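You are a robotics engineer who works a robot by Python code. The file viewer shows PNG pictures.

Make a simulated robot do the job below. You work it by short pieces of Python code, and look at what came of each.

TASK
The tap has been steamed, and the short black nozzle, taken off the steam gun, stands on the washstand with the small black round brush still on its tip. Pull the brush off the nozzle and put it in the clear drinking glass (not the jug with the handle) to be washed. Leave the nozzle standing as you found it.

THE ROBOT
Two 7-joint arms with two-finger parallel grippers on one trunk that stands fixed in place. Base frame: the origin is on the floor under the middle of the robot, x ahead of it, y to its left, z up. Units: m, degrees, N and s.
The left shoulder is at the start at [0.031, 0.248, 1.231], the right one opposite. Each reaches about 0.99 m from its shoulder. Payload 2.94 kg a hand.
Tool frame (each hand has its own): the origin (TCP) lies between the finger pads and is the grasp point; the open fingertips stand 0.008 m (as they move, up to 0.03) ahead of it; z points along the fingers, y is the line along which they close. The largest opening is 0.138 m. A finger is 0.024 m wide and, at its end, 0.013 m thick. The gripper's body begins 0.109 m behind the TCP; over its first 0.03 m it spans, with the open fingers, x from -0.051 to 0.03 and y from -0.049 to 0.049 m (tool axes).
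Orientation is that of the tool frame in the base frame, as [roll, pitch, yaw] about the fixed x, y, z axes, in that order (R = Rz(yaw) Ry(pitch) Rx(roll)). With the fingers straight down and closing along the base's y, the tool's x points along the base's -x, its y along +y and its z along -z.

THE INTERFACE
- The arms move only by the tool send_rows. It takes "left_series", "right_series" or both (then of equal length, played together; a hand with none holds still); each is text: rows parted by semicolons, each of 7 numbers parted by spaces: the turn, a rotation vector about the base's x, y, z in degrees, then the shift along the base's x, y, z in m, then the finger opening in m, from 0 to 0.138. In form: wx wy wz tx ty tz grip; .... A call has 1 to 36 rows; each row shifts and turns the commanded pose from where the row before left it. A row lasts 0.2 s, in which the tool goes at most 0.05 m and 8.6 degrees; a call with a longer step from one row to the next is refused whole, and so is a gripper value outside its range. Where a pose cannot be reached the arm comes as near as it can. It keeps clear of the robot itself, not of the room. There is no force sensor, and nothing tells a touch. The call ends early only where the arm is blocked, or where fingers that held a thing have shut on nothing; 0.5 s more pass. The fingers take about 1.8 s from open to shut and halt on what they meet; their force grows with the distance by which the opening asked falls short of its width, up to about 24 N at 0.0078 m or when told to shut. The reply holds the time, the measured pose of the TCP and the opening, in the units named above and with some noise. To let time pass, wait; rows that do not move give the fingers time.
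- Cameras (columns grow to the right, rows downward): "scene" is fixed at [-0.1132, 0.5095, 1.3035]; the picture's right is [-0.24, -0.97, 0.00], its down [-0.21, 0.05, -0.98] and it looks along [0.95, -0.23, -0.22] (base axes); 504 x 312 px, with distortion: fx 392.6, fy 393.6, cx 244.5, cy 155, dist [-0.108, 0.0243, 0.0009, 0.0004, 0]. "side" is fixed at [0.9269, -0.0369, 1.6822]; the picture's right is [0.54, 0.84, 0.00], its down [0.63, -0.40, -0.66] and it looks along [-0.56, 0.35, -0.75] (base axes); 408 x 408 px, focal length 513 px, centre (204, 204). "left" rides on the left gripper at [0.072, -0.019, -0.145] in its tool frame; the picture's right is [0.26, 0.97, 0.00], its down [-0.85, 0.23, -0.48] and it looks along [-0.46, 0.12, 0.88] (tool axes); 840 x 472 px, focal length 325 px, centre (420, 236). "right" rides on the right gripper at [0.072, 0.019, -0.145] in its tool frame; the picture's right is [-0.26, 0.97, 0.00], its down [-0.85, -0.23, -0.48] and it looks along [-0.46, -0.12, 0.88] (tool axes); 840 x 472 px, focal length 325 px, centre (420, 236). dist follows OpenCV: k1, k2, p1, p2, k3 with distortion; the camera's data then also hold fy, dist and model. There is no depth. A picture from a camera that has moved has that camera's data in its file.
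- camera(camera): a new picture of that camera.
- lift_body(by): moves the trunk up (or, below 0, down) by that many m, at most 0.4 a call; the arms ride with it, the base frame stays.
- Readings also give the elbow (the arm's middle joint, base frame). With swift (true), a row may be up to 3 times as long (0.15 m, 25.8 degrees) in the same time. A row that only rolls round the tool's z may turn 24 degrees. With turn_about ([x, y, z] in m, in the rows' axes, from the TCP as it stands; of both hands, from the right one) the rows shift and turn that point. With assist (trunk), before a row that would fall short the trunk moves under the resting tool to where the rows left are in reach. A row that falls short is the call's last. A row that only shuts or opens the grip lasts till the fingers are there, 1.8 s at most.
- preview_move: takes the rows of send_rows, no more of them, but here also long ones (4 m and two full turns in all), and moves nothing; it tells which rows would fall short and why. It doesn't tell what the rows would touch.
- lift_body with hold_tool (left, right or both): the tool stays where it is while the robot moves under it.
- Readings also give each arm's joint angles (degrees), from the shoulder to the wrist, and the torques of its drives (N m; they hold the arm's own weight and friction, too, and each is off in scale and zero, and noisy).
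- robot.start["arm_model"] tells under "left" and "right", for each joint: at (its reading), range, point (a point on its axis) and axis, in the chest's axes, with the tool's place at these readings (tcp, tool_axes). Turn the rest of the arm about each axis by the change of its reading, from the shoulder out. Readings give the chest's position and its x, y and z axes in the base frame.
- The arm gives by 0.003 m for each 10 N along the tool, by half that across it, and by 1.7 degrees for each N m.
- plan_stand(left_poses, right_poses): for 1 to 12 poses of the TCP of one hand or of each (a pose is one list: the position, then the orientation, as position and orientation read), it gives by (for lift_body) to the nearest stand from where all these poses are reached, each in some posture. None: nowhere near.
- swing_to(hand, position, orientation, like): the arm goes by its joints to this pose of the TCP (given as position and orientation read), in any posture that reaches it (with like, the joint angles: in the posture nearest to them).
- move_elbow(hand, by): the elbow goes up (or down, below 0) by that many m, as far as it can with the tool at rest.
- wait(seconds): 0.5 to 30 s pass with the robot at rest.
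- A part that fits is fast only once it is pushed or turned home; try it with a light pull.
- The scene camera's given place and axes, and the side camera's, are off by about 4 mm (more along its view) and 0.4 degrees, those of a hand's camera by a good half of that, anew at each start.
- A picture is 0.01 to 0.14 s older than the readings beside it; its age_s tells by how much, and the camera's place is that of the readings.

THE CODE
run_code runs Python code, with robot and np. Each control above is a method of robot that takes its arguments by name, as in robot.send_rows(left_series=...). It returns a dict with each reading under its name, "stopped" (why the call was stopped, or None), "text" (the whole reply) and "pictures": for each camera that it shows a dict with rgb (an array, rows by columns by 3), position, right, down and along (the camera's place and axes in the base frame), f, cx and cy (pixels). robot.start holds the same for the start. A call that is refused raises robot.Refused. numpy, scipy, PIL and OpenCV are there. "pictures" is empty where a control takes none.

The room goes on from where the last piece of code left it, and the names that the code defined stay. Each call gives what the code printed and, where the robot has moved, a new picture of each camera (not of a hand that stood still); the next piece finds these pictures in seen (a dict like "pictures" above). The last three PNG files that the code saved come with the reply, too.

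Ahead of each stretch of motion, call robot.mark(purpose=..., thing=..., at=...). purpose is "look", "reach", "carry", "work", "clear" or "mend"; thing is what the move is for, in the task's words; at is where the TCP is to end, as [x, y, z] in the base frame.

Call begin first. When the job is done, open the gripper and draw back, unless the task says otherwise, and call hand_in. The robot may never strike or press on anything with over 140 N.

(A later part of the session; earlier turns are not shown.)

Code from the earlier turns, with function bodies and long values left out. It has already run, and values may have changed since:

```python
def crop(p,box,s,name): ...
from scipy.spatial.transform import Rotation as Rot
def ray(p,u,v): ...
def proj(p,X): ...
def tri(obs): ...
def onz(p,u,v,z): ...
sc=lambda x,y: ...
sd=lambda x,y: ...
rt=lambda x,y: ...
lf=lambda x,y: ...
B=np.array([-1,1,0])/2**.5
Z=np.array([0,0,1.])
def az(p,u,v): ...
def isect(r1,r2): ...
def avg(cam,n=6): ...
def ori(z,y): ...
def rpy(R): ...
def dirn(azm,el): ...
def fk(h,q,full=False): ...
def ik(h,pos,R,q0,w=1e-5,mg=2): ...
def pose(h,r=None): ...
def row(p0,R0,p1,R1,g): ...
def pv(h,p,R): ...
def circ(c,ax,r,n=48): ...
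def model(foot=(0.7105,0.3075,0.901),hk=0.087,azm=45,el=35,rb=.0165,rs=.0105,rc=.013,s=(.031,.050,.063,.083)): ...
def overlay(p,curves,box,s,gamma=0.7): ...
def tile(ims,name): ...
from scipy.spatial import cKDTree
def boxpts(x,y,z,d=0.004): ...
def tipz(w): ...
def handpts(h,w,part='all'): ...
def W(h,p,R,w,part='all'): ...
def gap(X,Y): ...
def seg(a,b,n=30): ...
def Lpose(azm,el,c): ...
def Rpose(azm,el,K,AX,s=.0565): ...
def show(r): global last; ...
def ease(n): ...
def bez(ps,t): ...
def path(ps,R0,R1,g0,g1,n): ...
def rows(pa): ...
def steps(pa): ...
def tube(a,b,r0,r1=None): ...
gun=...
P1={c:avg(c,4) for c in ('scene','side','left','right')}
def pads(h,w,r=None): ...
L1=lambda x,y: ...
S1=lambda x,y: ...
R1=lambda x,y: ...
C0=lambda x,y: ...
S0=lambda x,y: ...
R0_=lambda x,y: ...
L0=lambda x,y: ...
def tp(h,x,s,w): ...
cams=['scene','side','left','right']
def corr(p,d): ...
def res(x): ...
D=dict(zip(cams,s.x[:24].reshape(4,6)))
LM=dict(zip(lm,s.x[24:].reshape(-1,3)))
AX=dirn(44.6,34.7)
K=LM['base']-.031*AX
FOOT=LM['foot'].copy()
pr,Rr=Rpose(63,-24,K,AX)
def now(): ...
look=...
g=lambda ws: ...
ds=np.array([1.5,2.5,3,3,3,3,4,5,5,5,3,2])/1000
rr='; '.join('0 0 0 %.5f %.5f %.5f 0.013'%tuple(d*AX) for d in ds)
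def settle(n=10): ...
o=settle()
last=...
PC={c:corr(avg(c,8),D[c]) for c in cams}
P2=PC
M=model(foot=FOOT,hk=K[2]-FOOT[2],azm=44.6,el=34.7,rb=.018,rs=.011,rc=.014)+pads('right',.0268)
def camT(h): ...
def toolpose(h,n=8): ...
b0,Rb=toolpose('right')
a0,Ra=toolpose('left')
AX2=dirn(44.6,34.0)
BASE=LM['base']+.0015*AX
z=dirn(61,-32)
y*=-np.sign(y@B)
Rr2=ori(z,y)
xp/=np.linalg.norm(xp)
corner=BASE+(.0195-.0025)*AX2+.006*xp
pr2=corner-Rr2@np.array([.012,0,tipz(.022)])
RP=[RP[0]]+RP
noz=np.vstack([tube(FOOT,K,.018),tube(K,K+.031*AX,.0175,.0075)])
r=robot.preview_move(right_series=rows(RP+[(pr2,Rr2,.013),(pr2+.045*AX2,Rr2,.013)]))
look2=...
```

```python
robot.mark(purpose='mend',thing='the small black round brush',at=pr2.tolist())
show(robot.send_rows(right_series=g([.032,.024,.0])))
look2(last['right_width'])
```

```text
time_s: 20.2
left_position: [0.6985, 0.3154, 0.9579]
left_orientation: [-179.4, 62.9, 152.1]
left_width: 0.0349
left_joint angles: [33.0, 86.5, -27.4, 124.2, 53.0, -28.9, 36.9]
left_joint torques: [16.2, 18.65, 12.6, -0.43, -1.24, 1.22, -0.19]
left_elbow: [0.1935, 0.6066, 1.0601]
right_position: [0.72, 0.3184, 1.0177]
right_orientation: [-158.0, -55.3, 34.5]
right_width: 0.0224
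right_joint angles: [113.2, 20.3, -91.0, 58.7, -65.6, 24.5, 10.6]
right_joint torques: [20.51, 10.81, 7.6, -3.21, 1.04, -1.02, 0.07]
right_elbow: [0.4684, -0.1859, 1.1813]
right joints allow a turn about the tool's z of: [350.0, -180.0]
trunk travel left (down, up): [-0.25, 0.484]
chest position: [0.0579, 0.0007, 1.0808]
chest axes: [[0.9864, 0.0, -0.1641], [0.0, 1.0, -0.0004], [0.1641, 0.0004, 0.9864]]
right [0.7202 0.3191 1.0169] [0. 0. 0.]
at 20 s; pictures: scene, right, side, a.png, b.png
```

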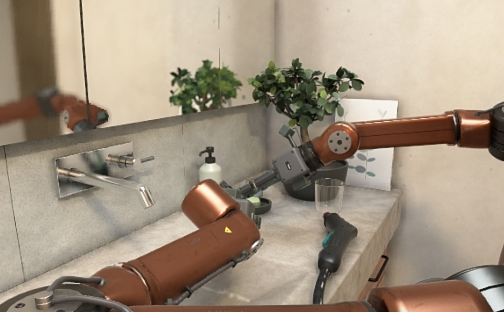

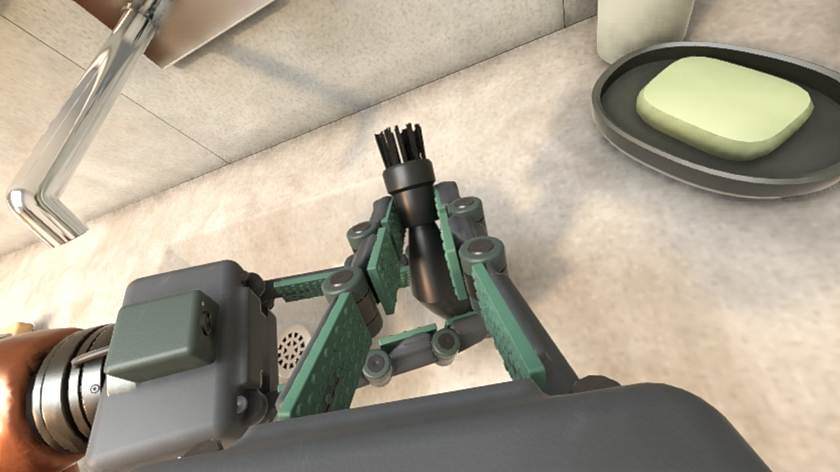

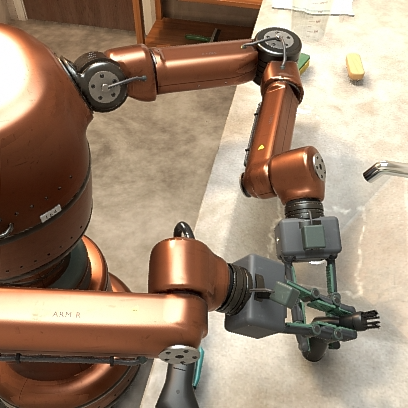

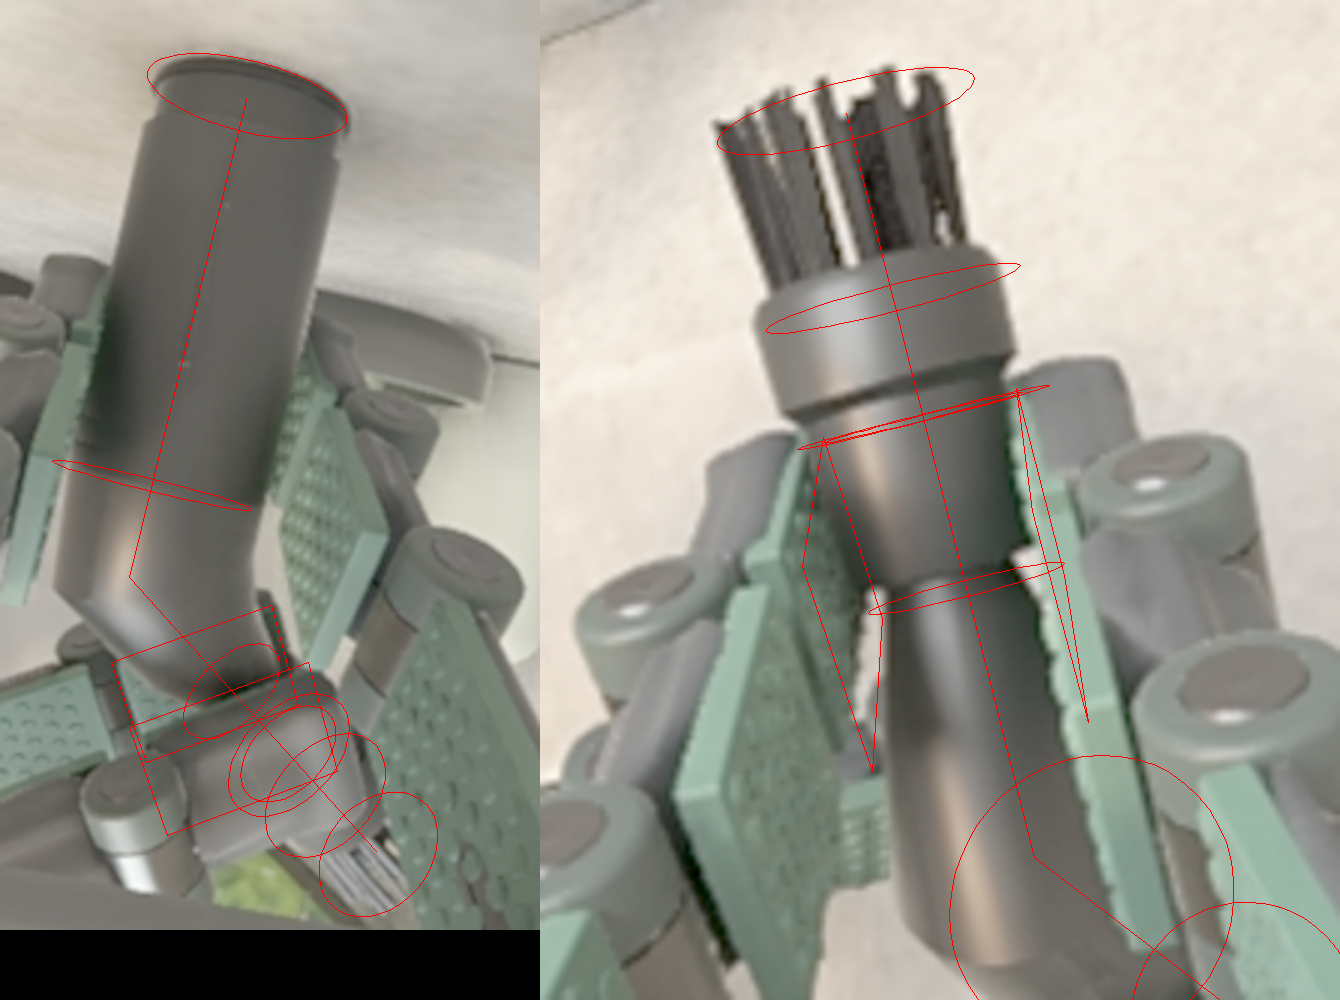

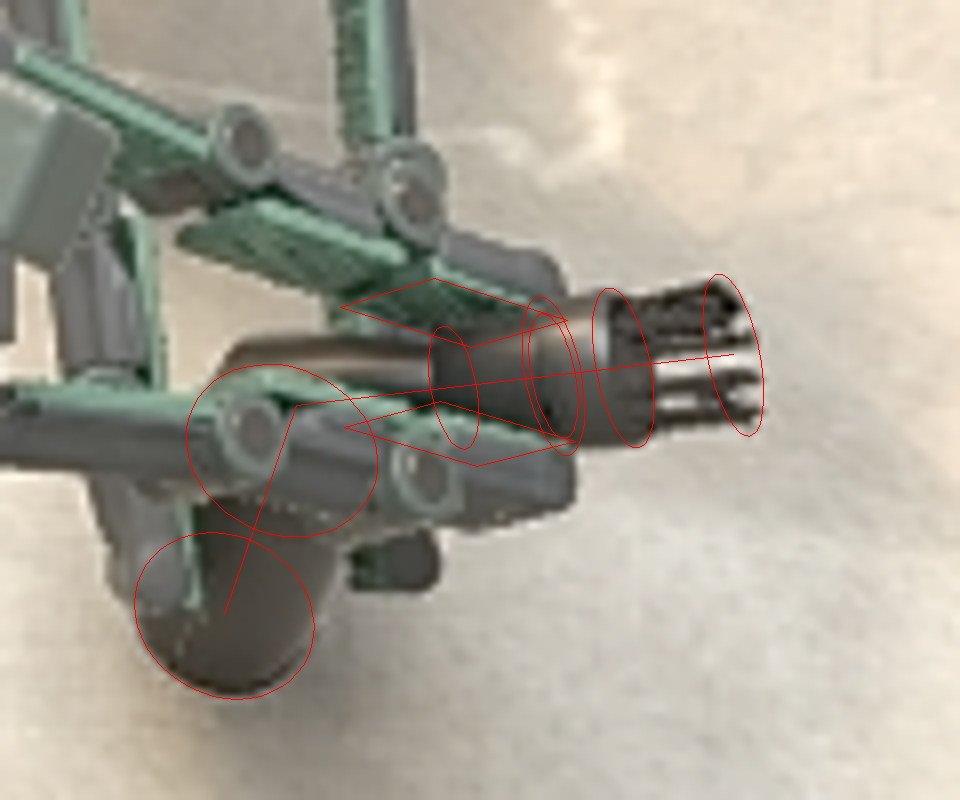

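```python
robot.mark(purpose='work',thing='the small black round brush',at=(pr2+.04*AX).tolist())
ds=np.array([2,3,3,3,3,2.5,1.5])/1000
rr='; '.join('0 0 0 %.5f %.5f %.5f 0'%tuple(d*AX) for d in ds)
show(robot.send_rows(right_series=rr,left_series=g([0]*len(ds))))
look2(last['right_width'])
```

```text
time_s: 21.9
left_position: [0.7043, 0.3207, 0.961]
left_orientation: [-177.8, 62.9, 154.0]
left_width: 0.0352
left_joint angles: [33.7, 87.0, -27.6, 123.3, 54.9, -28.4, 36.4]
left_joint torques: [12.74, 13.94, 7.09, 8.91, 0.19, 1.86, -0.66]
left_elbow: [0.1934, 0.6082, 1.0652]
right_position: [0.7256, 0.3252, 1.0204]
right_orientation: [-158.5, -54.1, 35.5]
right_width: 0.0224
right_joint angles: [112.6, 18.4, -89.0, 54.8, -63.6, 27.8, 6.7]
right_joint torques: [24.9, 12.4, 11.72, -7.26, 1.41, -5.91, 0.15]
right_elbow: [0.4686, -0.1729, 1.1759]
left joints allow a turn about the tool's z of: [340.0, -210.0]
right joints allow a turn about the tool's z of: [350.0, -180.0]
trunk travel left (down, up): [-0.25, 0.484]
chest position: [0.0579, 0.0007, 1.0808]
chest axes: [[0.9864, -0.0001, -0.1642], [0.0, 1.0, -0.0004], [0.1642, 0.0004, 0.9864]]
right [0.7245 0.3246 1.0197] [0. 0. 0.]
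at 22 s; pictures: scene, right, left, side, a.png, b.png
```

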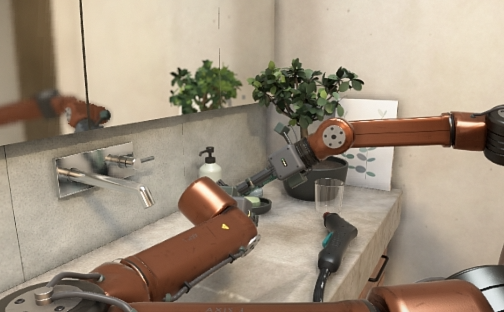

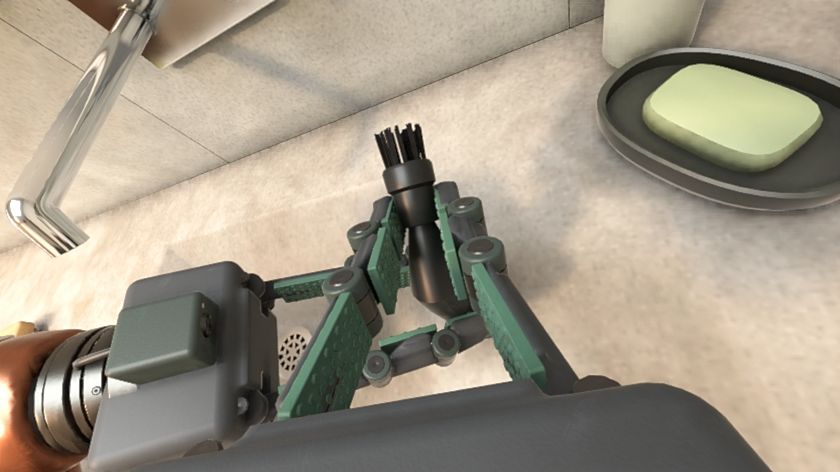

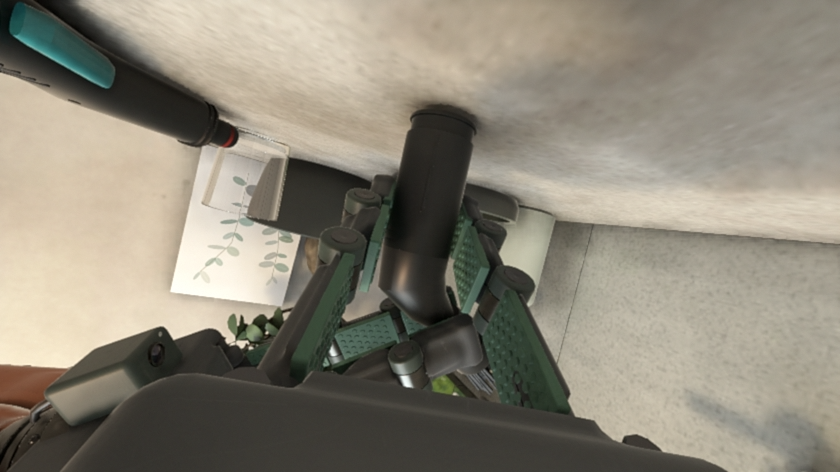

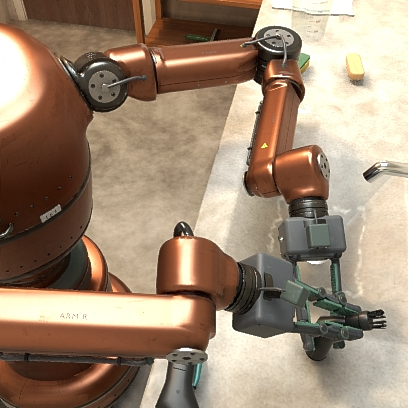

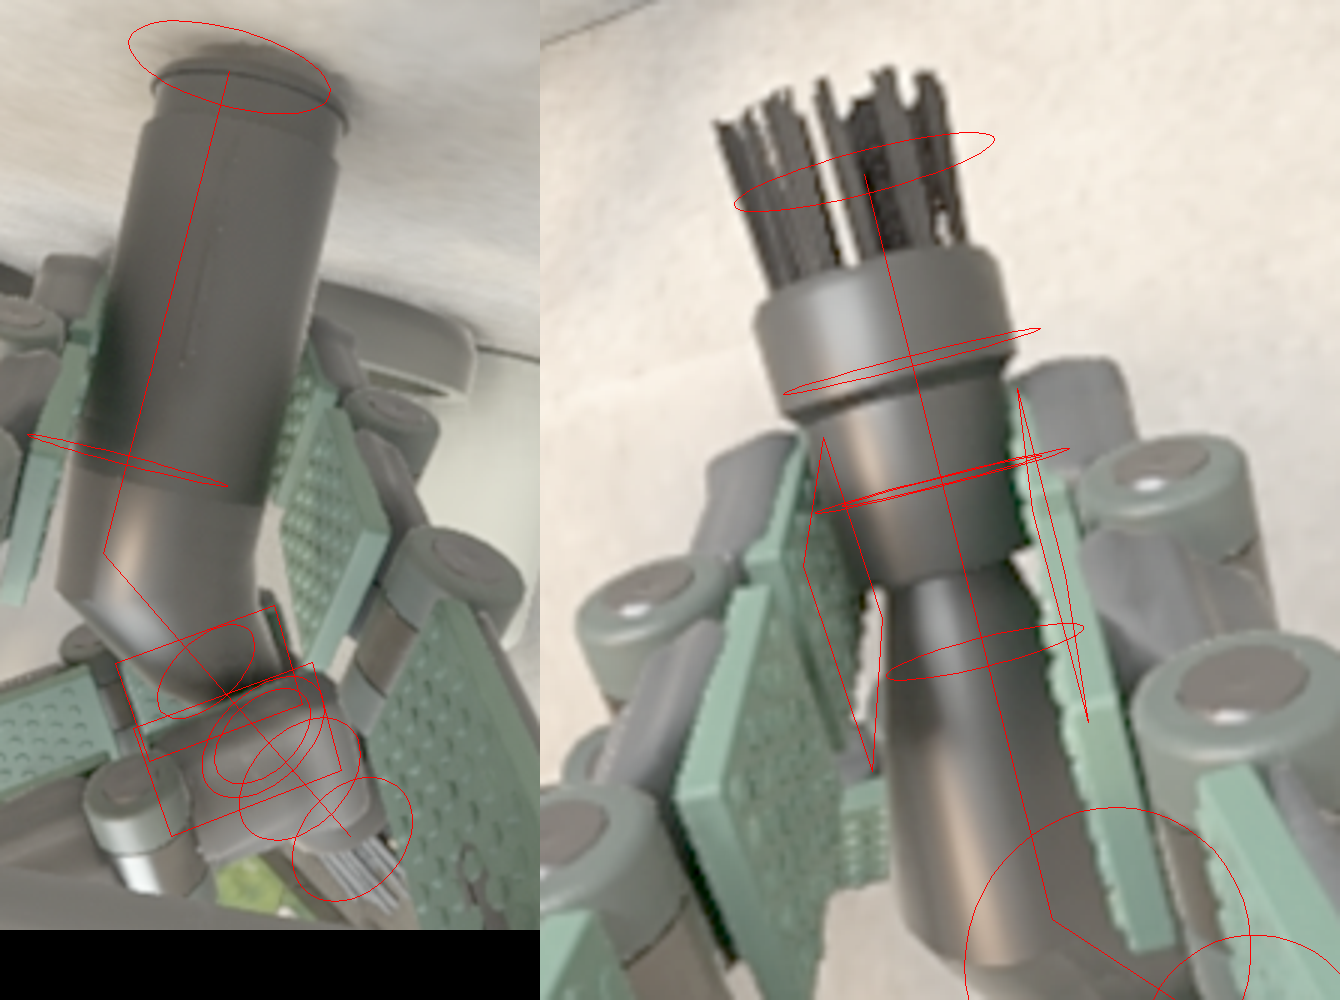

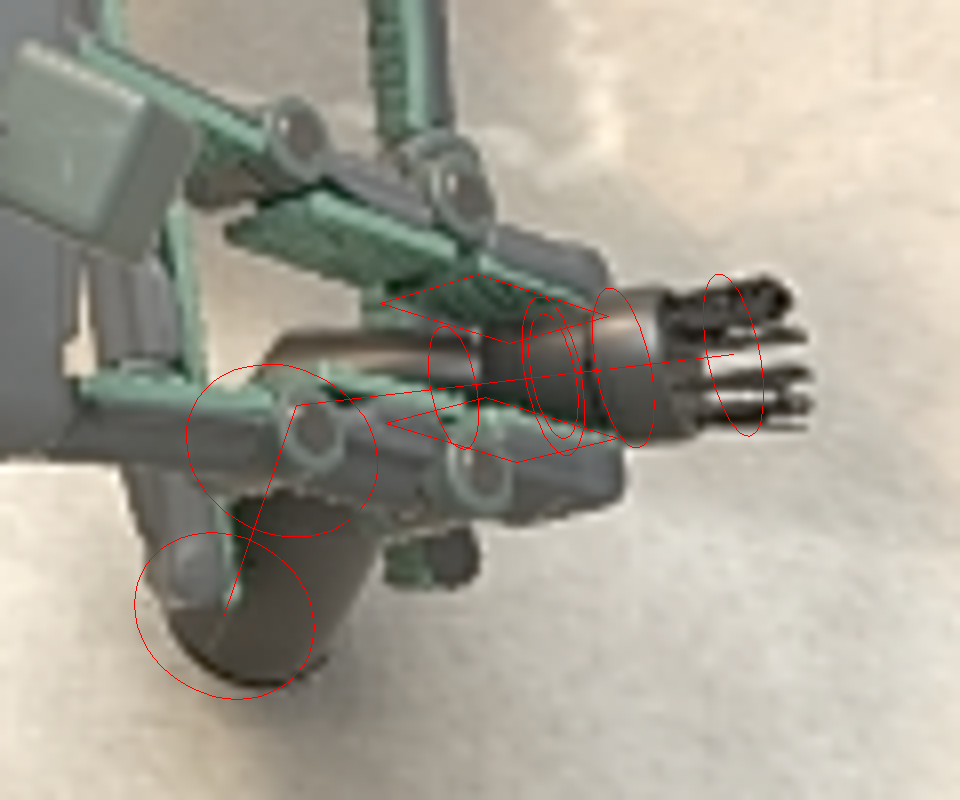

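```python
def wrench(h,r,t0,at):
    q=np.array(r[h+'_joint angles']);p,R=fk(h,q);loc=R.T@(at-p);J=[]
    for i in range(7):
        d=np.zeros(7);d[i]=.01;p2,R2=fk(h,q+d)
        J.append(np.r_[p2+R2@loc-(p+R@loc),Rot.from_matrix(R2@R.T).as_rotvec()]/np.radians(.01))
    J=np.array(J);dt=np.array(r[h+'_joint torques'])-t0;w=1/np.array([.5,.5,.5,.5,.1,.1,.1])
    F=np.linalg.lstsq(J[:,:3]*w[:,None],dt*w,rcond=None)[0];Wr=np.linalg.lstsq(np.vstack([J*w[:,None],np.c_[np.zeros((3,3)),np.eye(3)/.5]]),np.r_[dt*w,0,0,0],rcond=None)[0]
    print(h,'F',F.round(1),'|F|',np.linalg.norm(F).round(1),'axial',(F@AX).round(1),'wrench',Wr.round(2))
TL0=np.array([16.1,18.0,12.1,0,-1.25,1.25,-.15]);TR0=np.array([21.0,10.2,8.6,-2.8,1.2,-1.2,.08])
at=LM['base']+.015*AX
wrench('left',last,TL0,at);wrench('right',last,TR0,at)
```

```text
left F [-11.8 -11.1  -6.9] |F| 17.6 axial -17.2 wrench [-12.97 -10.15  -6.49  -0.14   0.04  -0.11]
right F [15.9 16.3  5.1] |F| 23.3 axial 21.6 wrench [13.88 12.91  3.69  1.01 -0.26  0.17]
at 22 s; pictures: none, as the robot has not moved
```

```python
robot.mark(purpose='work',thing='the small black round brush',at=(pr2+.032*AX).tolist())
ds=np.array([2,3,3,3,2,1])/1000
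AXp=dirn(44.6,37)
rr='; '.join('0 0 0 %.5f %.5f %.5f 0'%tuple(d*AXp) for d in ds)
show(robot.send_rows(right_series=rr))
wrench('left',last,TL0,at);wrench('right',last,TR0,at)
look2(last['right_width'])
```

```text
time_s: 23.5
left_position: [0.7067, 0.3232, 0.9667]
left_orientation: [-178.4, 63.4, 153.6]
left_width: 0.0369
left_joint angles: [33.8, 87.1, -27.3, 123.1, 54.9, -28.1, 36.3]
left_joint torques: [8.04, 10.96, 2.17, 13.38, 1.62, 1.17, -0.66]
left_elbow: [0.1934, 0.609, 1.0657]
right_position: [0.732, 0.3321, 1.0245]
right_orientation: [-159.0, -53.2, 36.0]
right_width: 0.0229
right_joint angles: [112.3, 16.6, -87.5, 50.9, -62.0, 30.5, 3.5]
right_joint torques: [29.16, 14.31, 14.43, -8.6, 2.05, -9.39, 0.15]
right_elbow: [0.4636, -0.1621, 1.1708]
right joints allow a turn about the tool's z of: [270.0, -180.0]
trunk travel left (down, up): [-0.25, 0.484]
chest position: [0.058, 0.0007, 1.0808]
chest axes: [[0.9864, -0.0001, -0.1642], [0.0, 1.0, -0.0005], [0.1642, 0.0005, 0.9864]]
left F [-18.9 -15.9 -14.7] |F| 28.7 axial -28.6 wrench [-20.27 -15.26 -14.06  -0.16   0.1    0.04]
right F [23.6 25.5 11.1] |F| 36.5 axial 34.9 wrench [19.83 19.22  8.61  1.86 -0.56  0.32]
right [0.7312 0.3307 1.0228] [0. 0. 0.]
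at 23 s; pictures: scene, right, left, side, a.png, b.png
```

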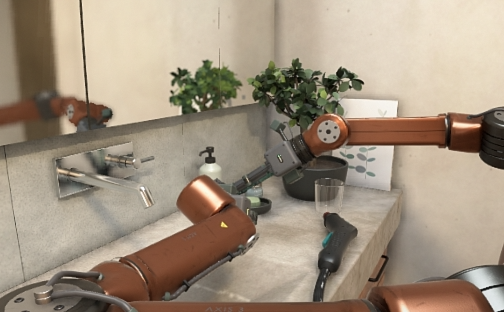

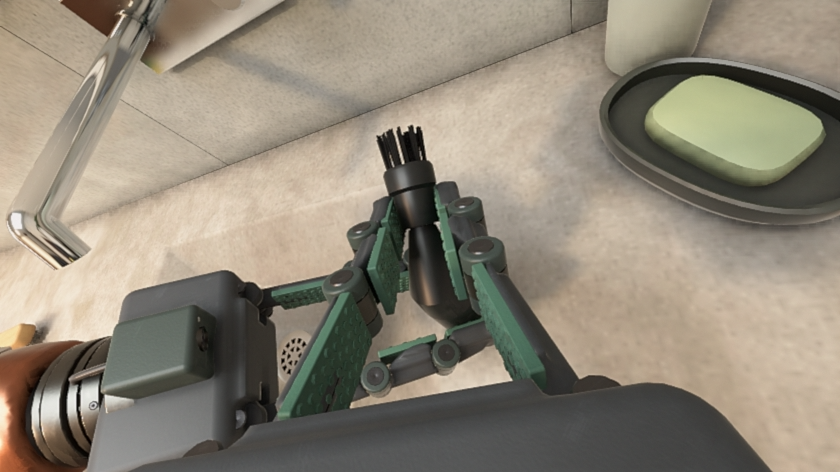

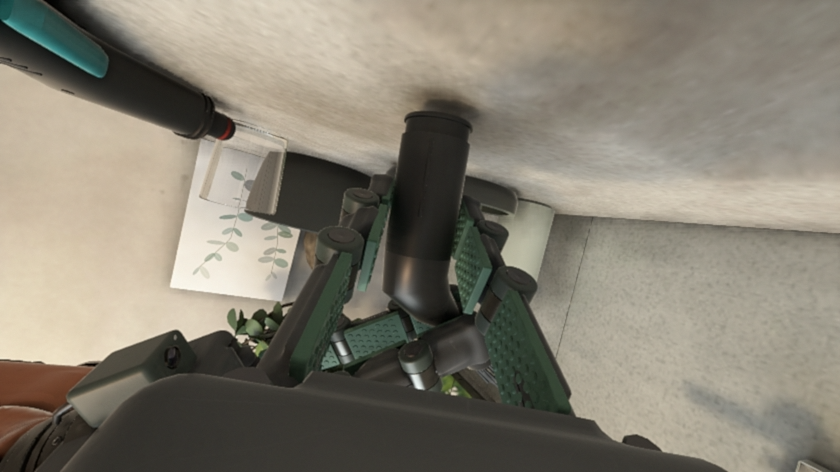

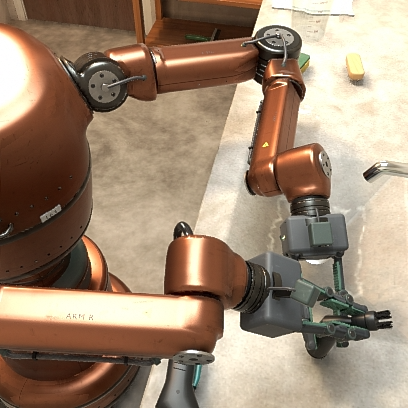

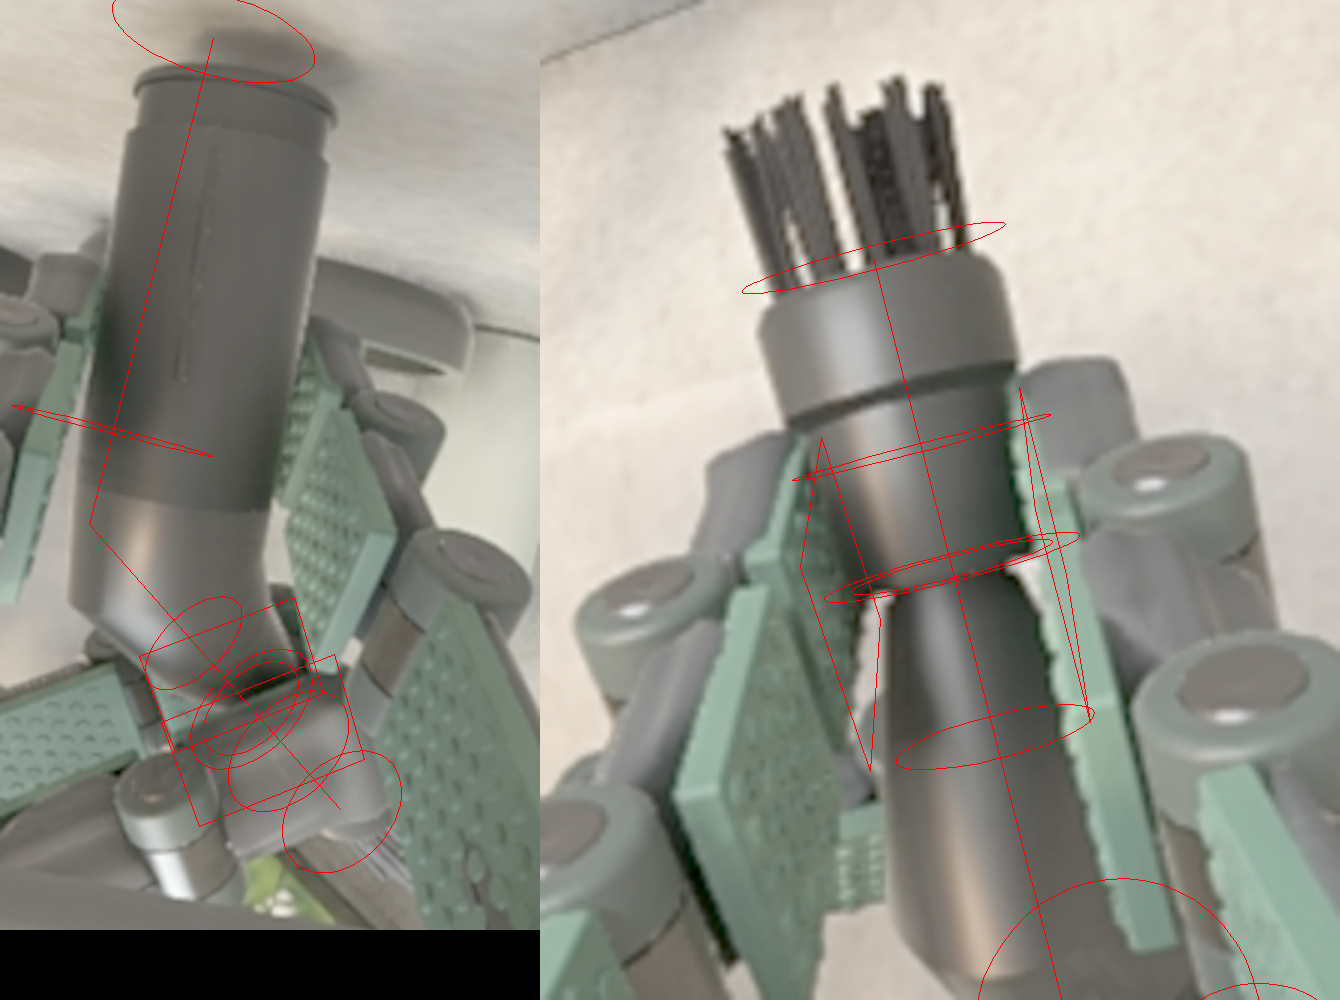

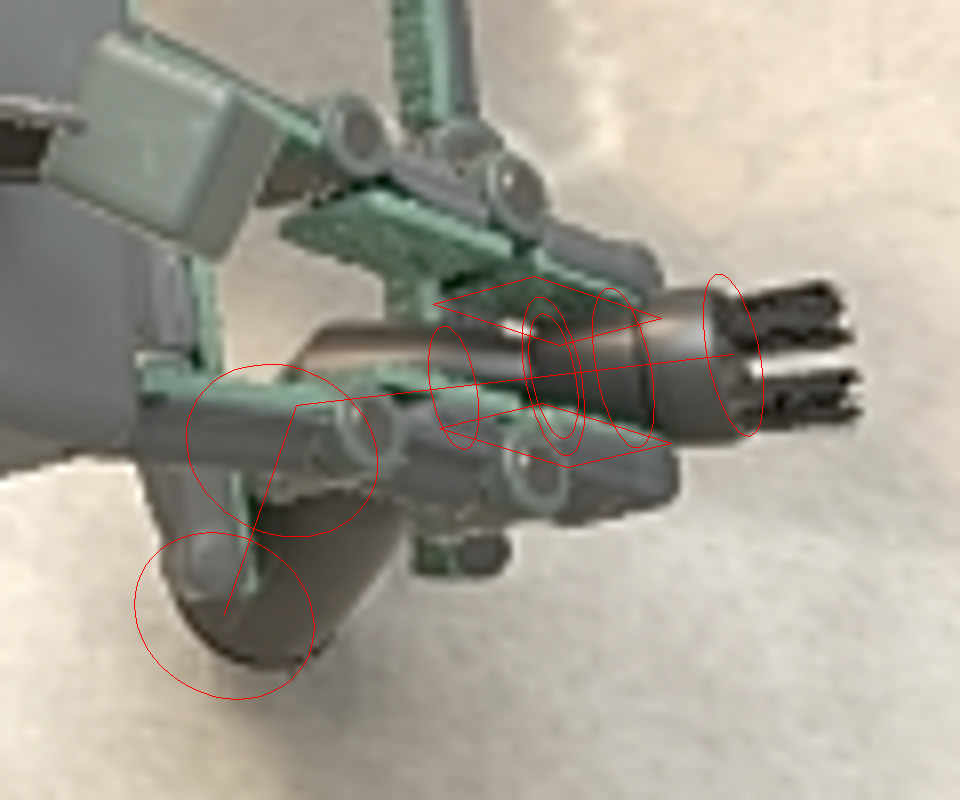

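```python
P3=PC
tile([overlay(P3['right'],[],(375,150,465,270),8,.45),overlay(P2['right'],[],(390,250,480,370),8,.45)],'a.png')
tile([overlay(P1['left'],[],(405,220,500,320),8,.45),overlay(P2['left'],[],(405,285,505,385),8,.45)],'b.png')
```

```text
at 23 s; pictures: a.png, b.png
```

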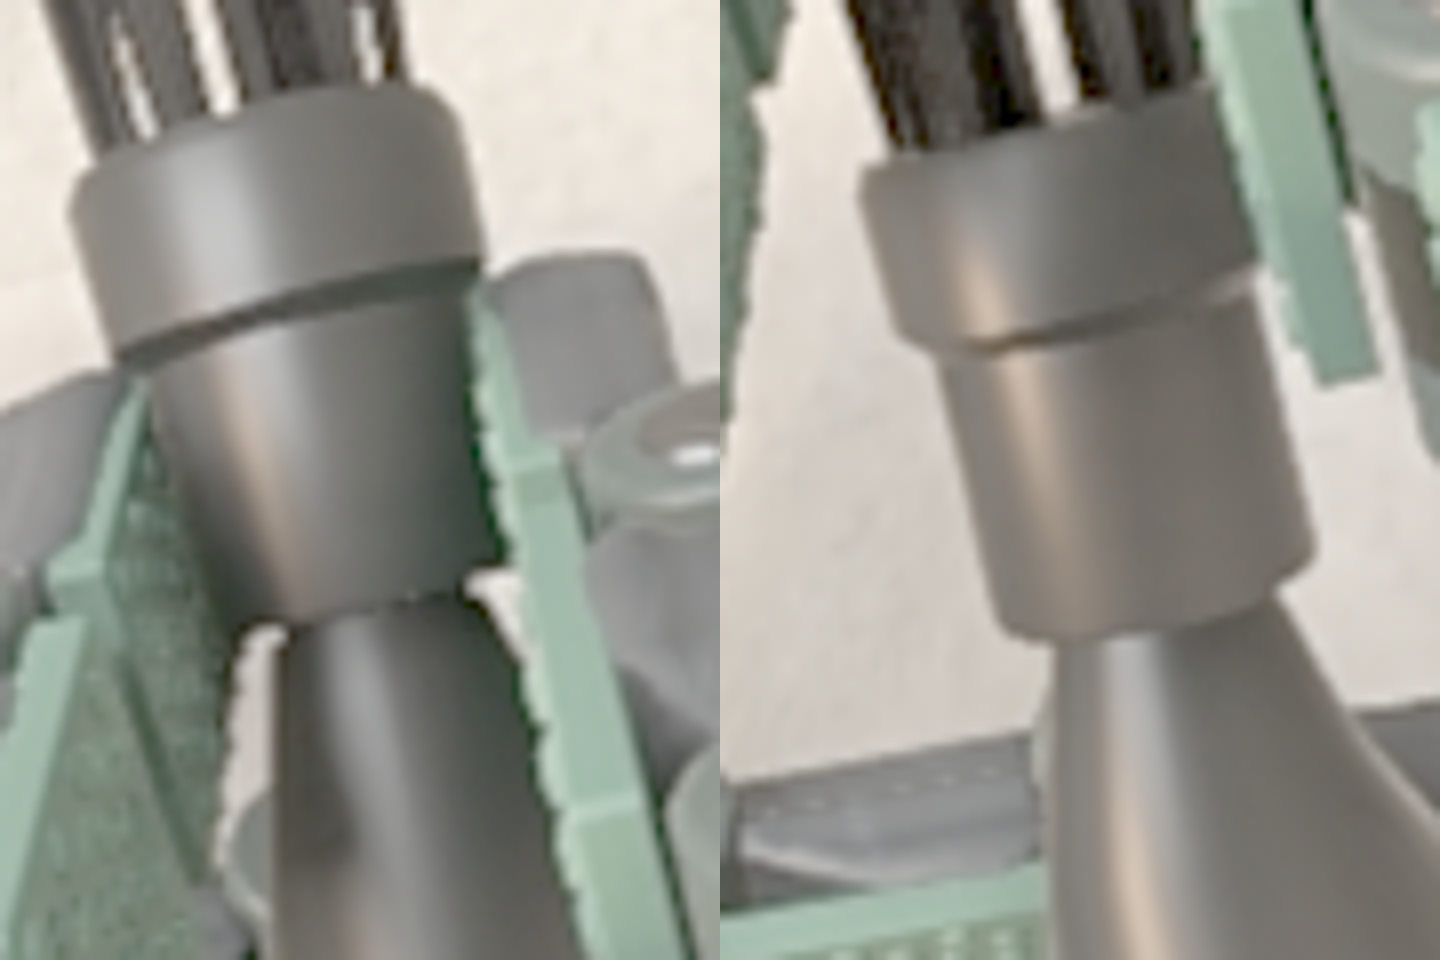

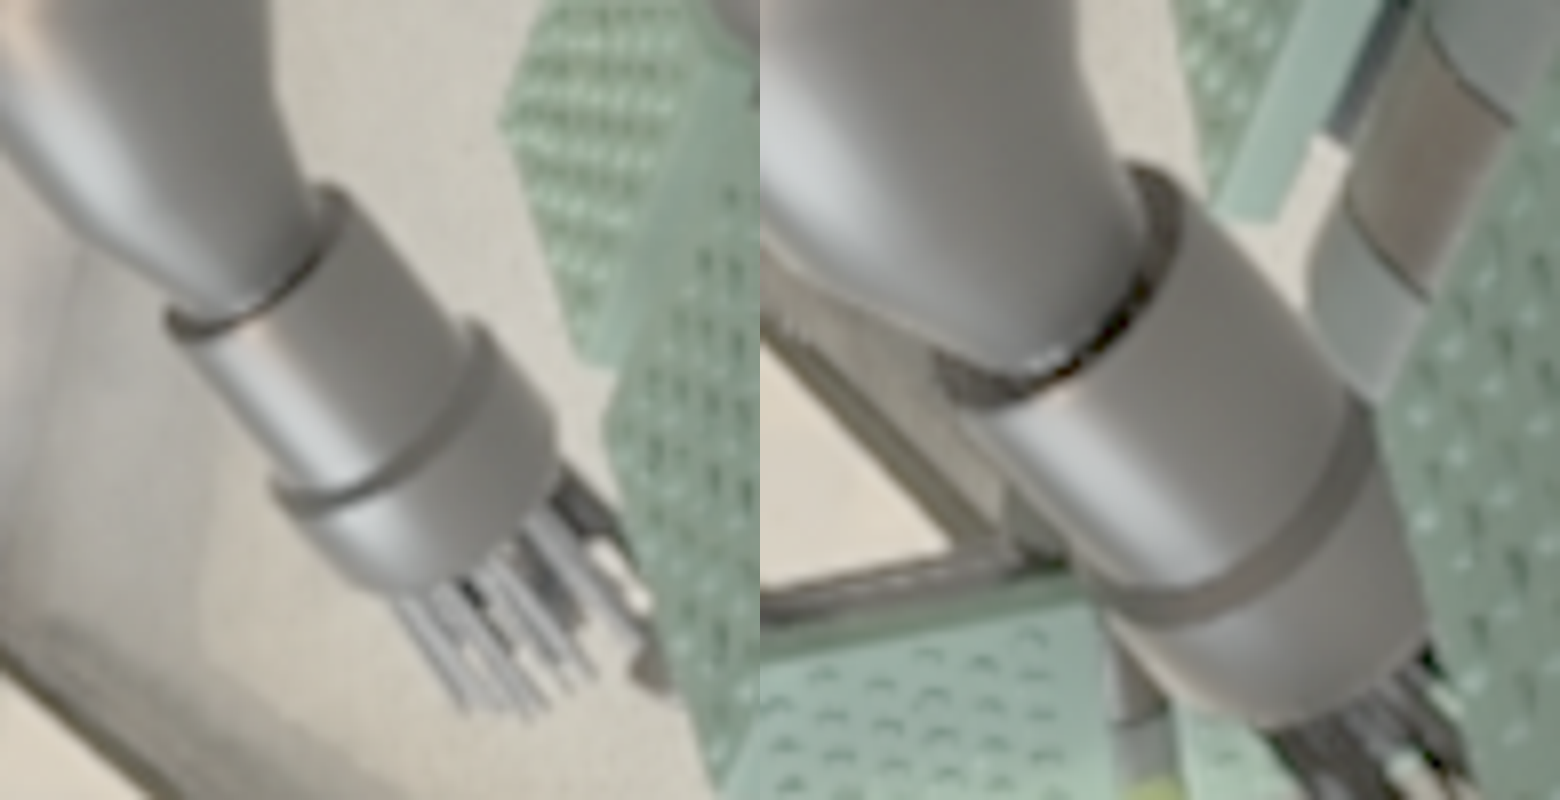

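```python
robot.mark(purpose='work',thing='the small black round brush',at=(pr2+.042*AX).tolist())
ds=np.array([1.5,2,2,2,1.5,1])/1000
AXp=dirn(44.6,33)
rr='; '.join('0 0 0 %.5f %.5f %.5f 0'%tuple(d*AXp) for d in ds)
show(robot.send_rows(right_series=rr))
wrench('left',last,TL0,at);wrench('right',last,TR0,at)
look2(last['right_width'])
```

```text
time_s: 25.0
left_position: [0.7003, 0.3158, 0.9566]
left_orientation: [-179.6, 62.9, 151.9]
left_width: 0.0346
left_joint angles: [32.9, 86.6, -27.4, 124.1, 53.2, -28.6, 36.7]
left_joint torques: [15.24, 17.11, 12.68, -0.22, -1.37, 1.44, -0.08]
left_elbow: [0.1918, 0.6091, 1.062]
right_position: [0.7446, 0.3446, 1.0407]
right_orientation: [-158.1, -55.2, 34.5]
right_width: 0.0229
right_joint angles: [112.6, 14.0, -86.2, 46.0, -61.0, 30.4, 1.4]
right_joint torques: [21.4, 10.17, 7.71, -2.26, 1.21, -1.4, 0.16]
right_elbow: [0.4613, -0.1442, 1.1688]
right joints allow a turn about the tool's z of: [260.0, -170.0]
trunk travel left (down, up): [-0.25, 0.484]
chest position: [0.058, 0.0009, 1.0807]
chest axes: [[0.9864, -0.0001, -0.1642], [0.0, 1.0, -0.0006], [0.1642, 0.0006, 0.9864]]
left F [ 1.7 -0.8  0.1] |F| 1.9 axial 0.6 wrench [ 0.31 -0.09 -0.99 -0.22 -0.54  0.16]
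right F [ 0.6  1.1 -0.2] |F| 1.2 axial 0.9 wrench [-0.45  0.34 -0.29  0.13 -0.18 -0.24]
right [0.7448 0.3424 1.0397] [0. 0. 0.]
at 25 s; pictures: scene, right, left, side, a.png, b.png
```

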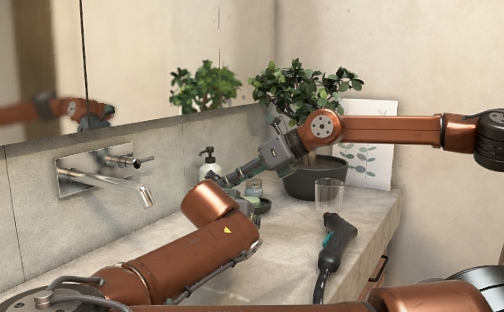

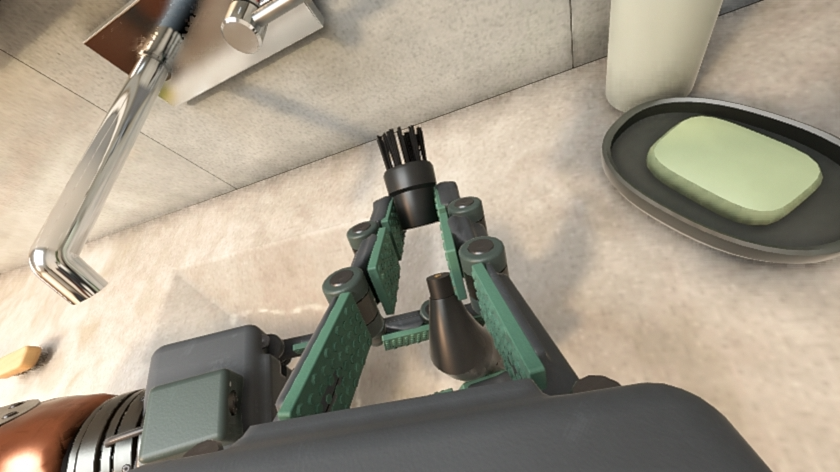

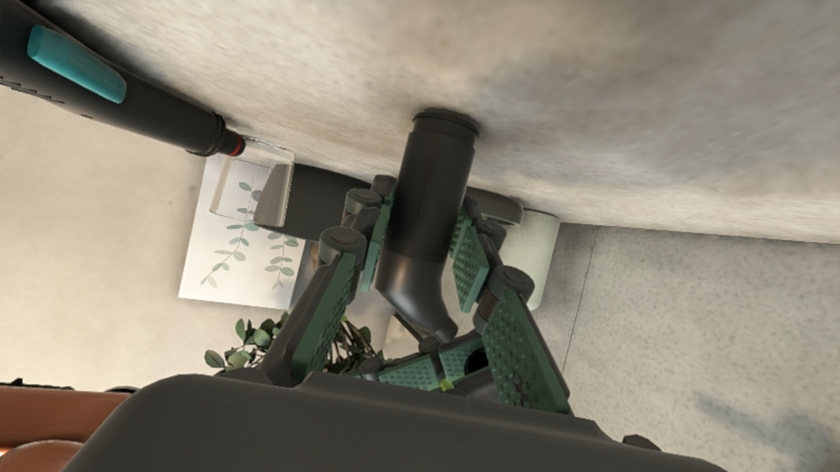

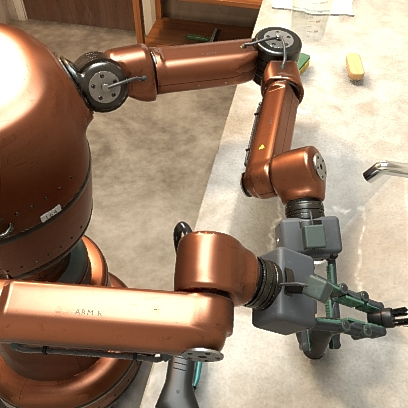

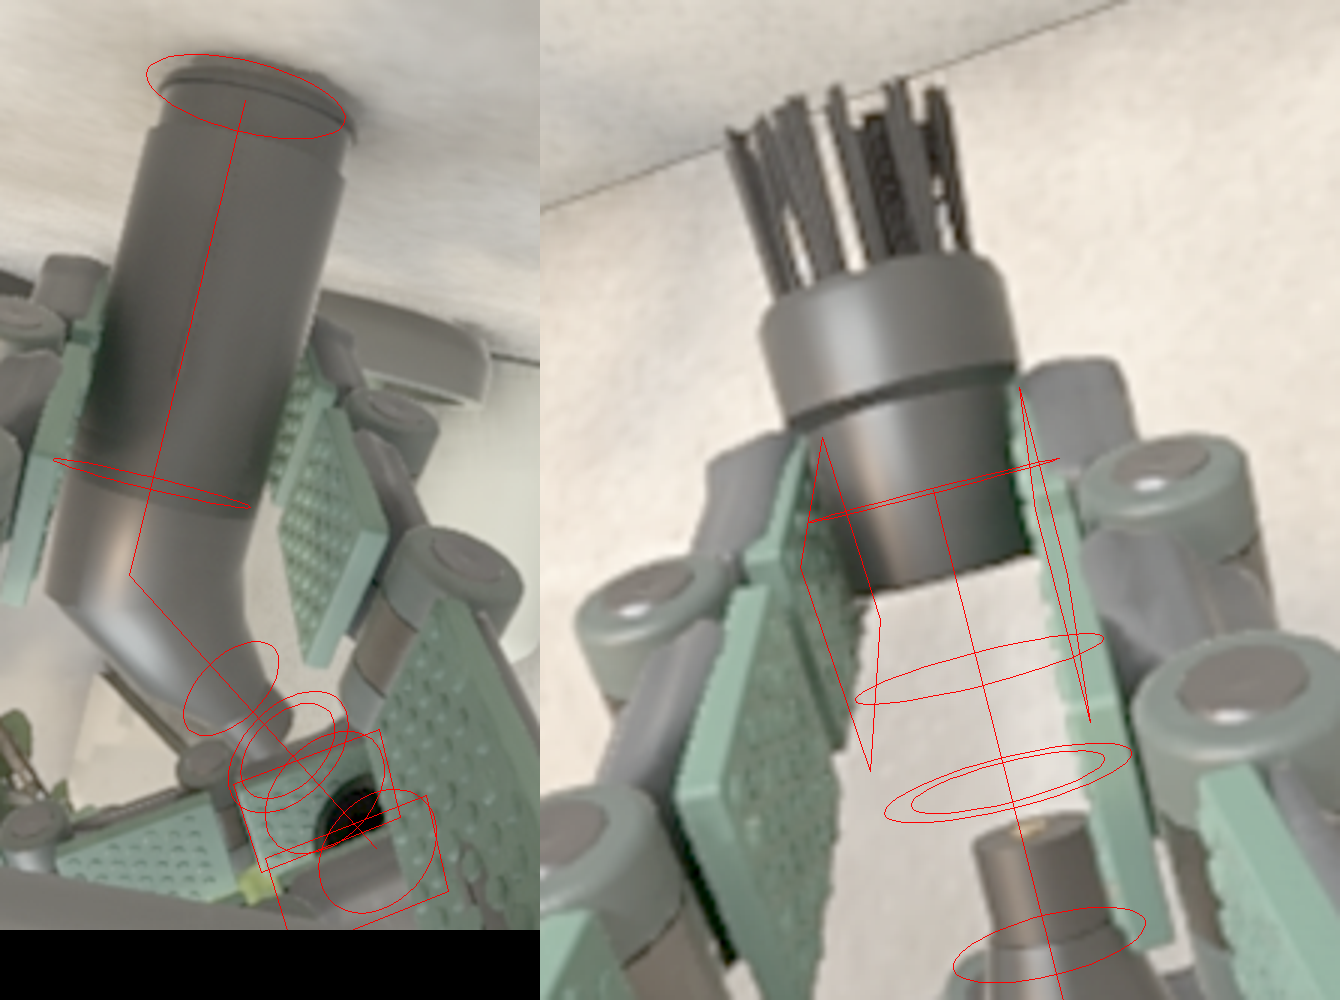

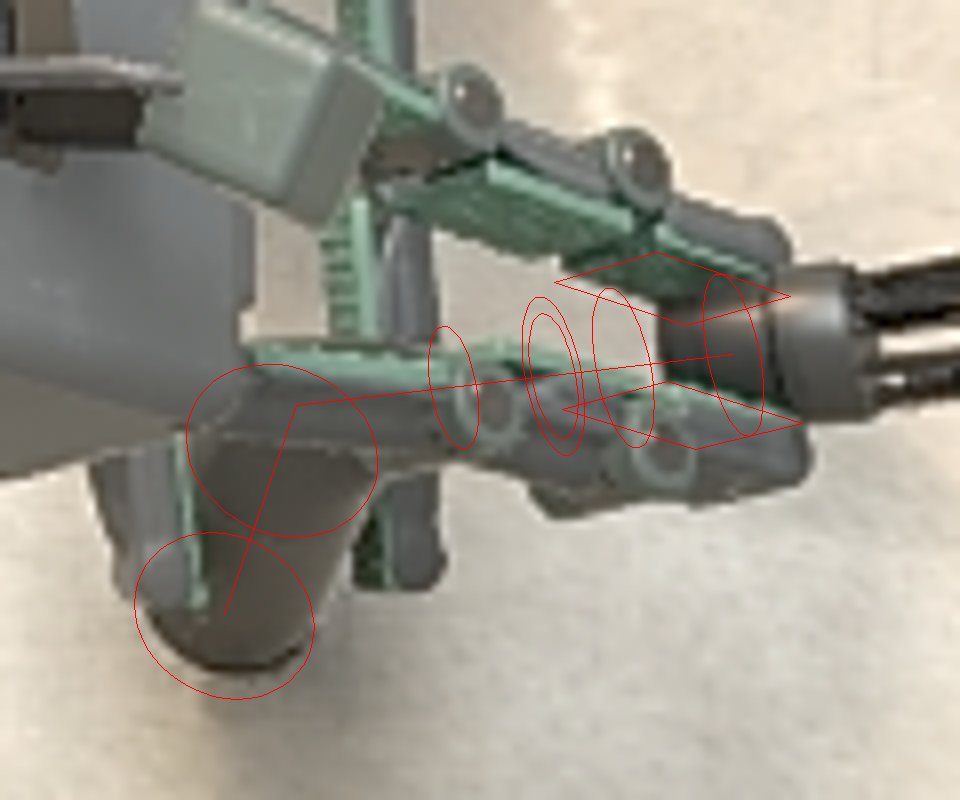

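```python
P4=PC;last4=last
RC=lambda x,y:(P4['right'],340+(x-540)/5,110+y/5)
SC=lambda x,y:(P4['side'],285+x/8,275+y/8)
b1=tri([RC(945,573),SC(682,360),(P4['left'],360+355/3,90+828/3)]);b2=tri([RC(903,402),SC(790,345)]);b3=tri([RC(878,287),SC(858,337)])
for b in (b1,b2,b3): print(b,(Rb.T@(b[0]-b0)).round(4))
ang=np.radians(61);axT=np.array([np.sin(ang),0,np.cos(ang)]);colT=Rb.T@(b2[0]-b0);colT[1]=0
bruT=np.vstack([tube(colT-.0195*axT,colT,.011),tube(colT,colT+.033*axT,.014)])
GC=LM['rim'].copy();glass=tube([GC[0],GC[1],.902],GC,.033,.0378)
gt=cKDTree(glass)
for el in (-30,-40,-50,-58):
    R=ori(dirn(20,el),dirn(110,0));X=np.vstack([handpts('right',.03,'fingers'),bruT])@R.T;best=None
    for dx in np.arange(-.03,.021,.002):
        for z in np.arange(1.03,.96,-.002):
            p=np.r_[GC[:2],z]+dx*dirn(20,0)
            if gt.query(X+p,distance_upper_bound=.005)[0].min()<.005: break
        else: z=.958
        if best is None or z<best[1]: best=(dx,z)
    print(el,np.round(best,3),'lowest brush point',((bruT@R.T)[:,2].min()+best[1]+.002).round(3))
```

```text
(array([0.75  , 0.3536, 1.0302]), [0.0003, 0.0007, 0.0005]) [-0.0017 -0.0005  0.0154]
(array([0.7611, 0.3648, 1.0406]), [0.0001, 0.0001]) [ 0.0156 -0.0007  0.0229]
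(array([0.7685, 0.3707, 1.0488]), [0.0001, 0.0001]) [ 0.0278 -0.0002  0.026 ]
-30 [-0.02   1.008] lowest brush point 0.952
-40 [-0.014  1.006] lowest brush point 0.946
-50 [-0.008  1.01 ] lowest brush point 0.949
-58 [-0.002  1.016] lowest brush point 0.955
at 25 s; pictures: none, as the robot has not moved
```

```python
ang=np.radians(67);axT=np.array([np.sin(ang),0,np.cos(ang)])
bruT=np.vstack([tube(colT-.0195*axT,colT,.011),tube(colT,colT+.033*axT,.014)])
Rg=ori(dirn(20,-42),dirn(110,0));pg=np.r_[GC[:2],1.009]-.011*dirn(20,0);pg1=pg+.06*Z
b0,Rb=pose('right');b0=(b0+toolpose('right',1)[0])/2;a0,Ra=pose('left')
# split the turn in a small swing of the tool axis and a roll about it
sw=np.cross(Rb[:,2],Rg[:,2]);sw=sw/np.linalg.norm(sw)*np.arccos(Rb[:,2]@Rg[:,2])
Rz_=(Rot.from_rotvec(sw).as_matrix()@Rb).T@Rg;roll=np.degrees(np.arctan2(Rz_[1,0],Rz_[0,0]));roll=roll-360 if roll>0 else roll
print('roll',roll)
n=28;cp=[b0,b0+np.array([0,-.02,.075]),pg1+np.array([-.02,.04,.06]),pg1]
RP=[(bez(cp,t),Rot.from_rotvec(sw*t).as_matrix()@Rb@Rot.from_euler('z',roll*t,degrees=True).as_matrix(),0.) for t in ease(n)]
print(steps(RP))
noz=np.vstack([tube(FOOT,K+.004*Z,.02),tube(K+.004*Z,K+.045*AX+.004*Z-.005*B,.0175,.0075)]);XL=W('left',a0,Ra,.035)
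for i in range(0,n+1,2):
    p,R,_=RP[i];X=np.vstack([W('right',p,R,.023),bruT@R.T+p]);print(i,p.round(3),gap(X,noz),gap(X,XL),gap(X,glass),gap(X,gun),X[:,0].max().round(3))
r=robot.preview_move(right_series=rows(RP+[(pg,Rg,0)]));print(r['text'])
```

```text
right [0.7448 0.3424 1.0397] [0. 0. 0.]
roll -169.35663081832314
(np.float64(0.0205), np.float64(8.3))
0 [0.745 0.344 1.04 ] 0.0095 0.0425 0.1768 0.1462 0.792
2 [0.745 0.342 1.044] 0.0128 0.0451 0.1774 0.1516 0.791
4 [0.745 0.337 1.053] 0.0192 0.052 0.1785 0.1623 0.789
6 [0.748 0.325 1.067] 0.0213 0.0626 0.1791 0.1623 0.785
8 [0.753 0.3   1.082] 0.0273 0.0828 0.1839 0.1608 0.79
10 [0.76  0.268 1.093] 0.0562 0.1055 0.1896 0.1613 0.798
12 [0.768 0.231 1.101] 0.0748 0.1253 0.1729 0.1641 0.807
14 [0.778 0.192 1.106] 0.1021 0.1349 0.1359 0.1515 0.816
16 [0.788 0.152 1.106] 0.136 0.149 0.1033 0.1342 0.823
18 [0.798 0.115 1.103] 0.1671 0.1761 0.0815 0.1142 0.83
20 [0.807 0.082 1.096] 0.1986 0.199 0.052 0.0868 0.836
22 [0.815 0.059 1.086] 0.2272 0.2219 0.0332 0.0773 0.847
24 [0.819 0.047 1.078] 0.2456 0.2382 0.0287 0.0727 0.854
26 [0.822 0.041 1.071] 0.2499 0.2475 0.0262 0.0687 0.857
28 [0.823 0.039 1.069] 0.2513 0.2485 0.0249 0.0676 0.859
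every row is in reach
at 25 s; pictures: scene, side
```

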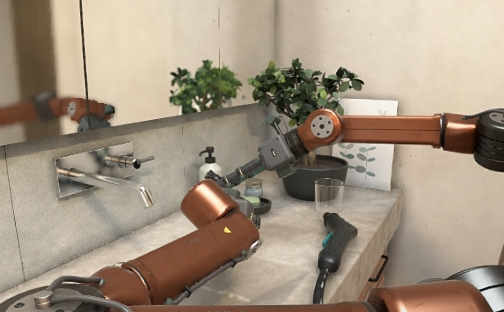

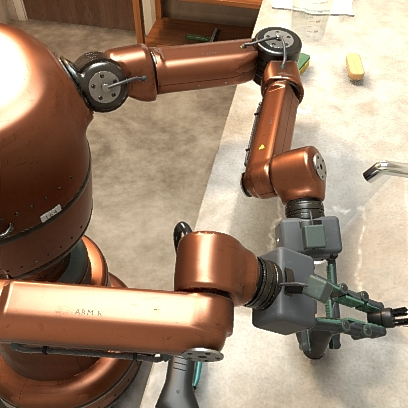

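```python
robot.mark(purpose='carry',thing='the small black round brush',at=pg.tolist())
show(robot.send_rows(right_series=rows(RP)))
PC={c:corr(avg(c,6),D[c]) for c in cams};P5=PC
GL=[circ(GC,Z,.039),circ(np.r_[GC[:2],.902],Z,.034)]
M=model(foot=FOOT,hk=K[2]-FOOT[2],azm=44.6,el=34.7,rb=.0175,rs=.0065,rc=.0065,s=(.031,.043,.043,.043))
tile([overlay(PC['left'],M,(360,90,500,360),4,.6),overlay(PC['side'],M,(285,290,375,375),10,.6)],'a.png')
b0,Rb=toolpose('right',1);BR=[circ(b0+Rb@(colT+s*axT),Rb@axT,.0137) for s in (0,.033)]
tile([overlay(PC['right'],GL+BR,(330,30,540,260),4,1),overlay(PC['left'],GL+BR,(150,120,320,330),4,1)],'b.png')
```

```text
time_s: 31.2
left_position: [0.7003, 0.3146, 0.9575]
left_orientation: [-179.6, 62.9, 151.9]
left_width: 0.0346
left_joint angles: [33.0, 86.8, -27.3, 124.2, 53.3, -28.7, 36.8]
left_joint torques: [15.99, 17.62, 12.53, -0.15, -1.39, 1.28, -0.03]
left_elbow: [0.1923, 0.6116, 1.0632]
right_position: [0.8237, 0.0361, 1.0694]
right_orientation: [-179.8, 48.1, -159.7]
right_width: 0.0229
right_joint angles: [122.1, 41.7, -95.9, 68.2, -88.8, 47.7, -140.6]
right_joint torques: [20.74, 8.28, 8.27, -3.82, 0.64, -0.96, 0.08]
right_elbow: [0.4355, -0.3072, 1.2655]
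right joints allow a turn about the tool's z of: [310.0, -30.0]
trunk travel left (down, up): [-0.25, 0.484]
chest position: [0.0609, -0.0006, 1.0801]
chest axes: [[0.9862, 0.0, -0.1654], [0.0, 1.0, -0.0001], [0.1654, 0.0001, 0.9862]]
right [0.8231 0.0378 1.0691] [0. 0. 0.]
at 31 s; pictures: scene, right, side, a.png, b.png
```

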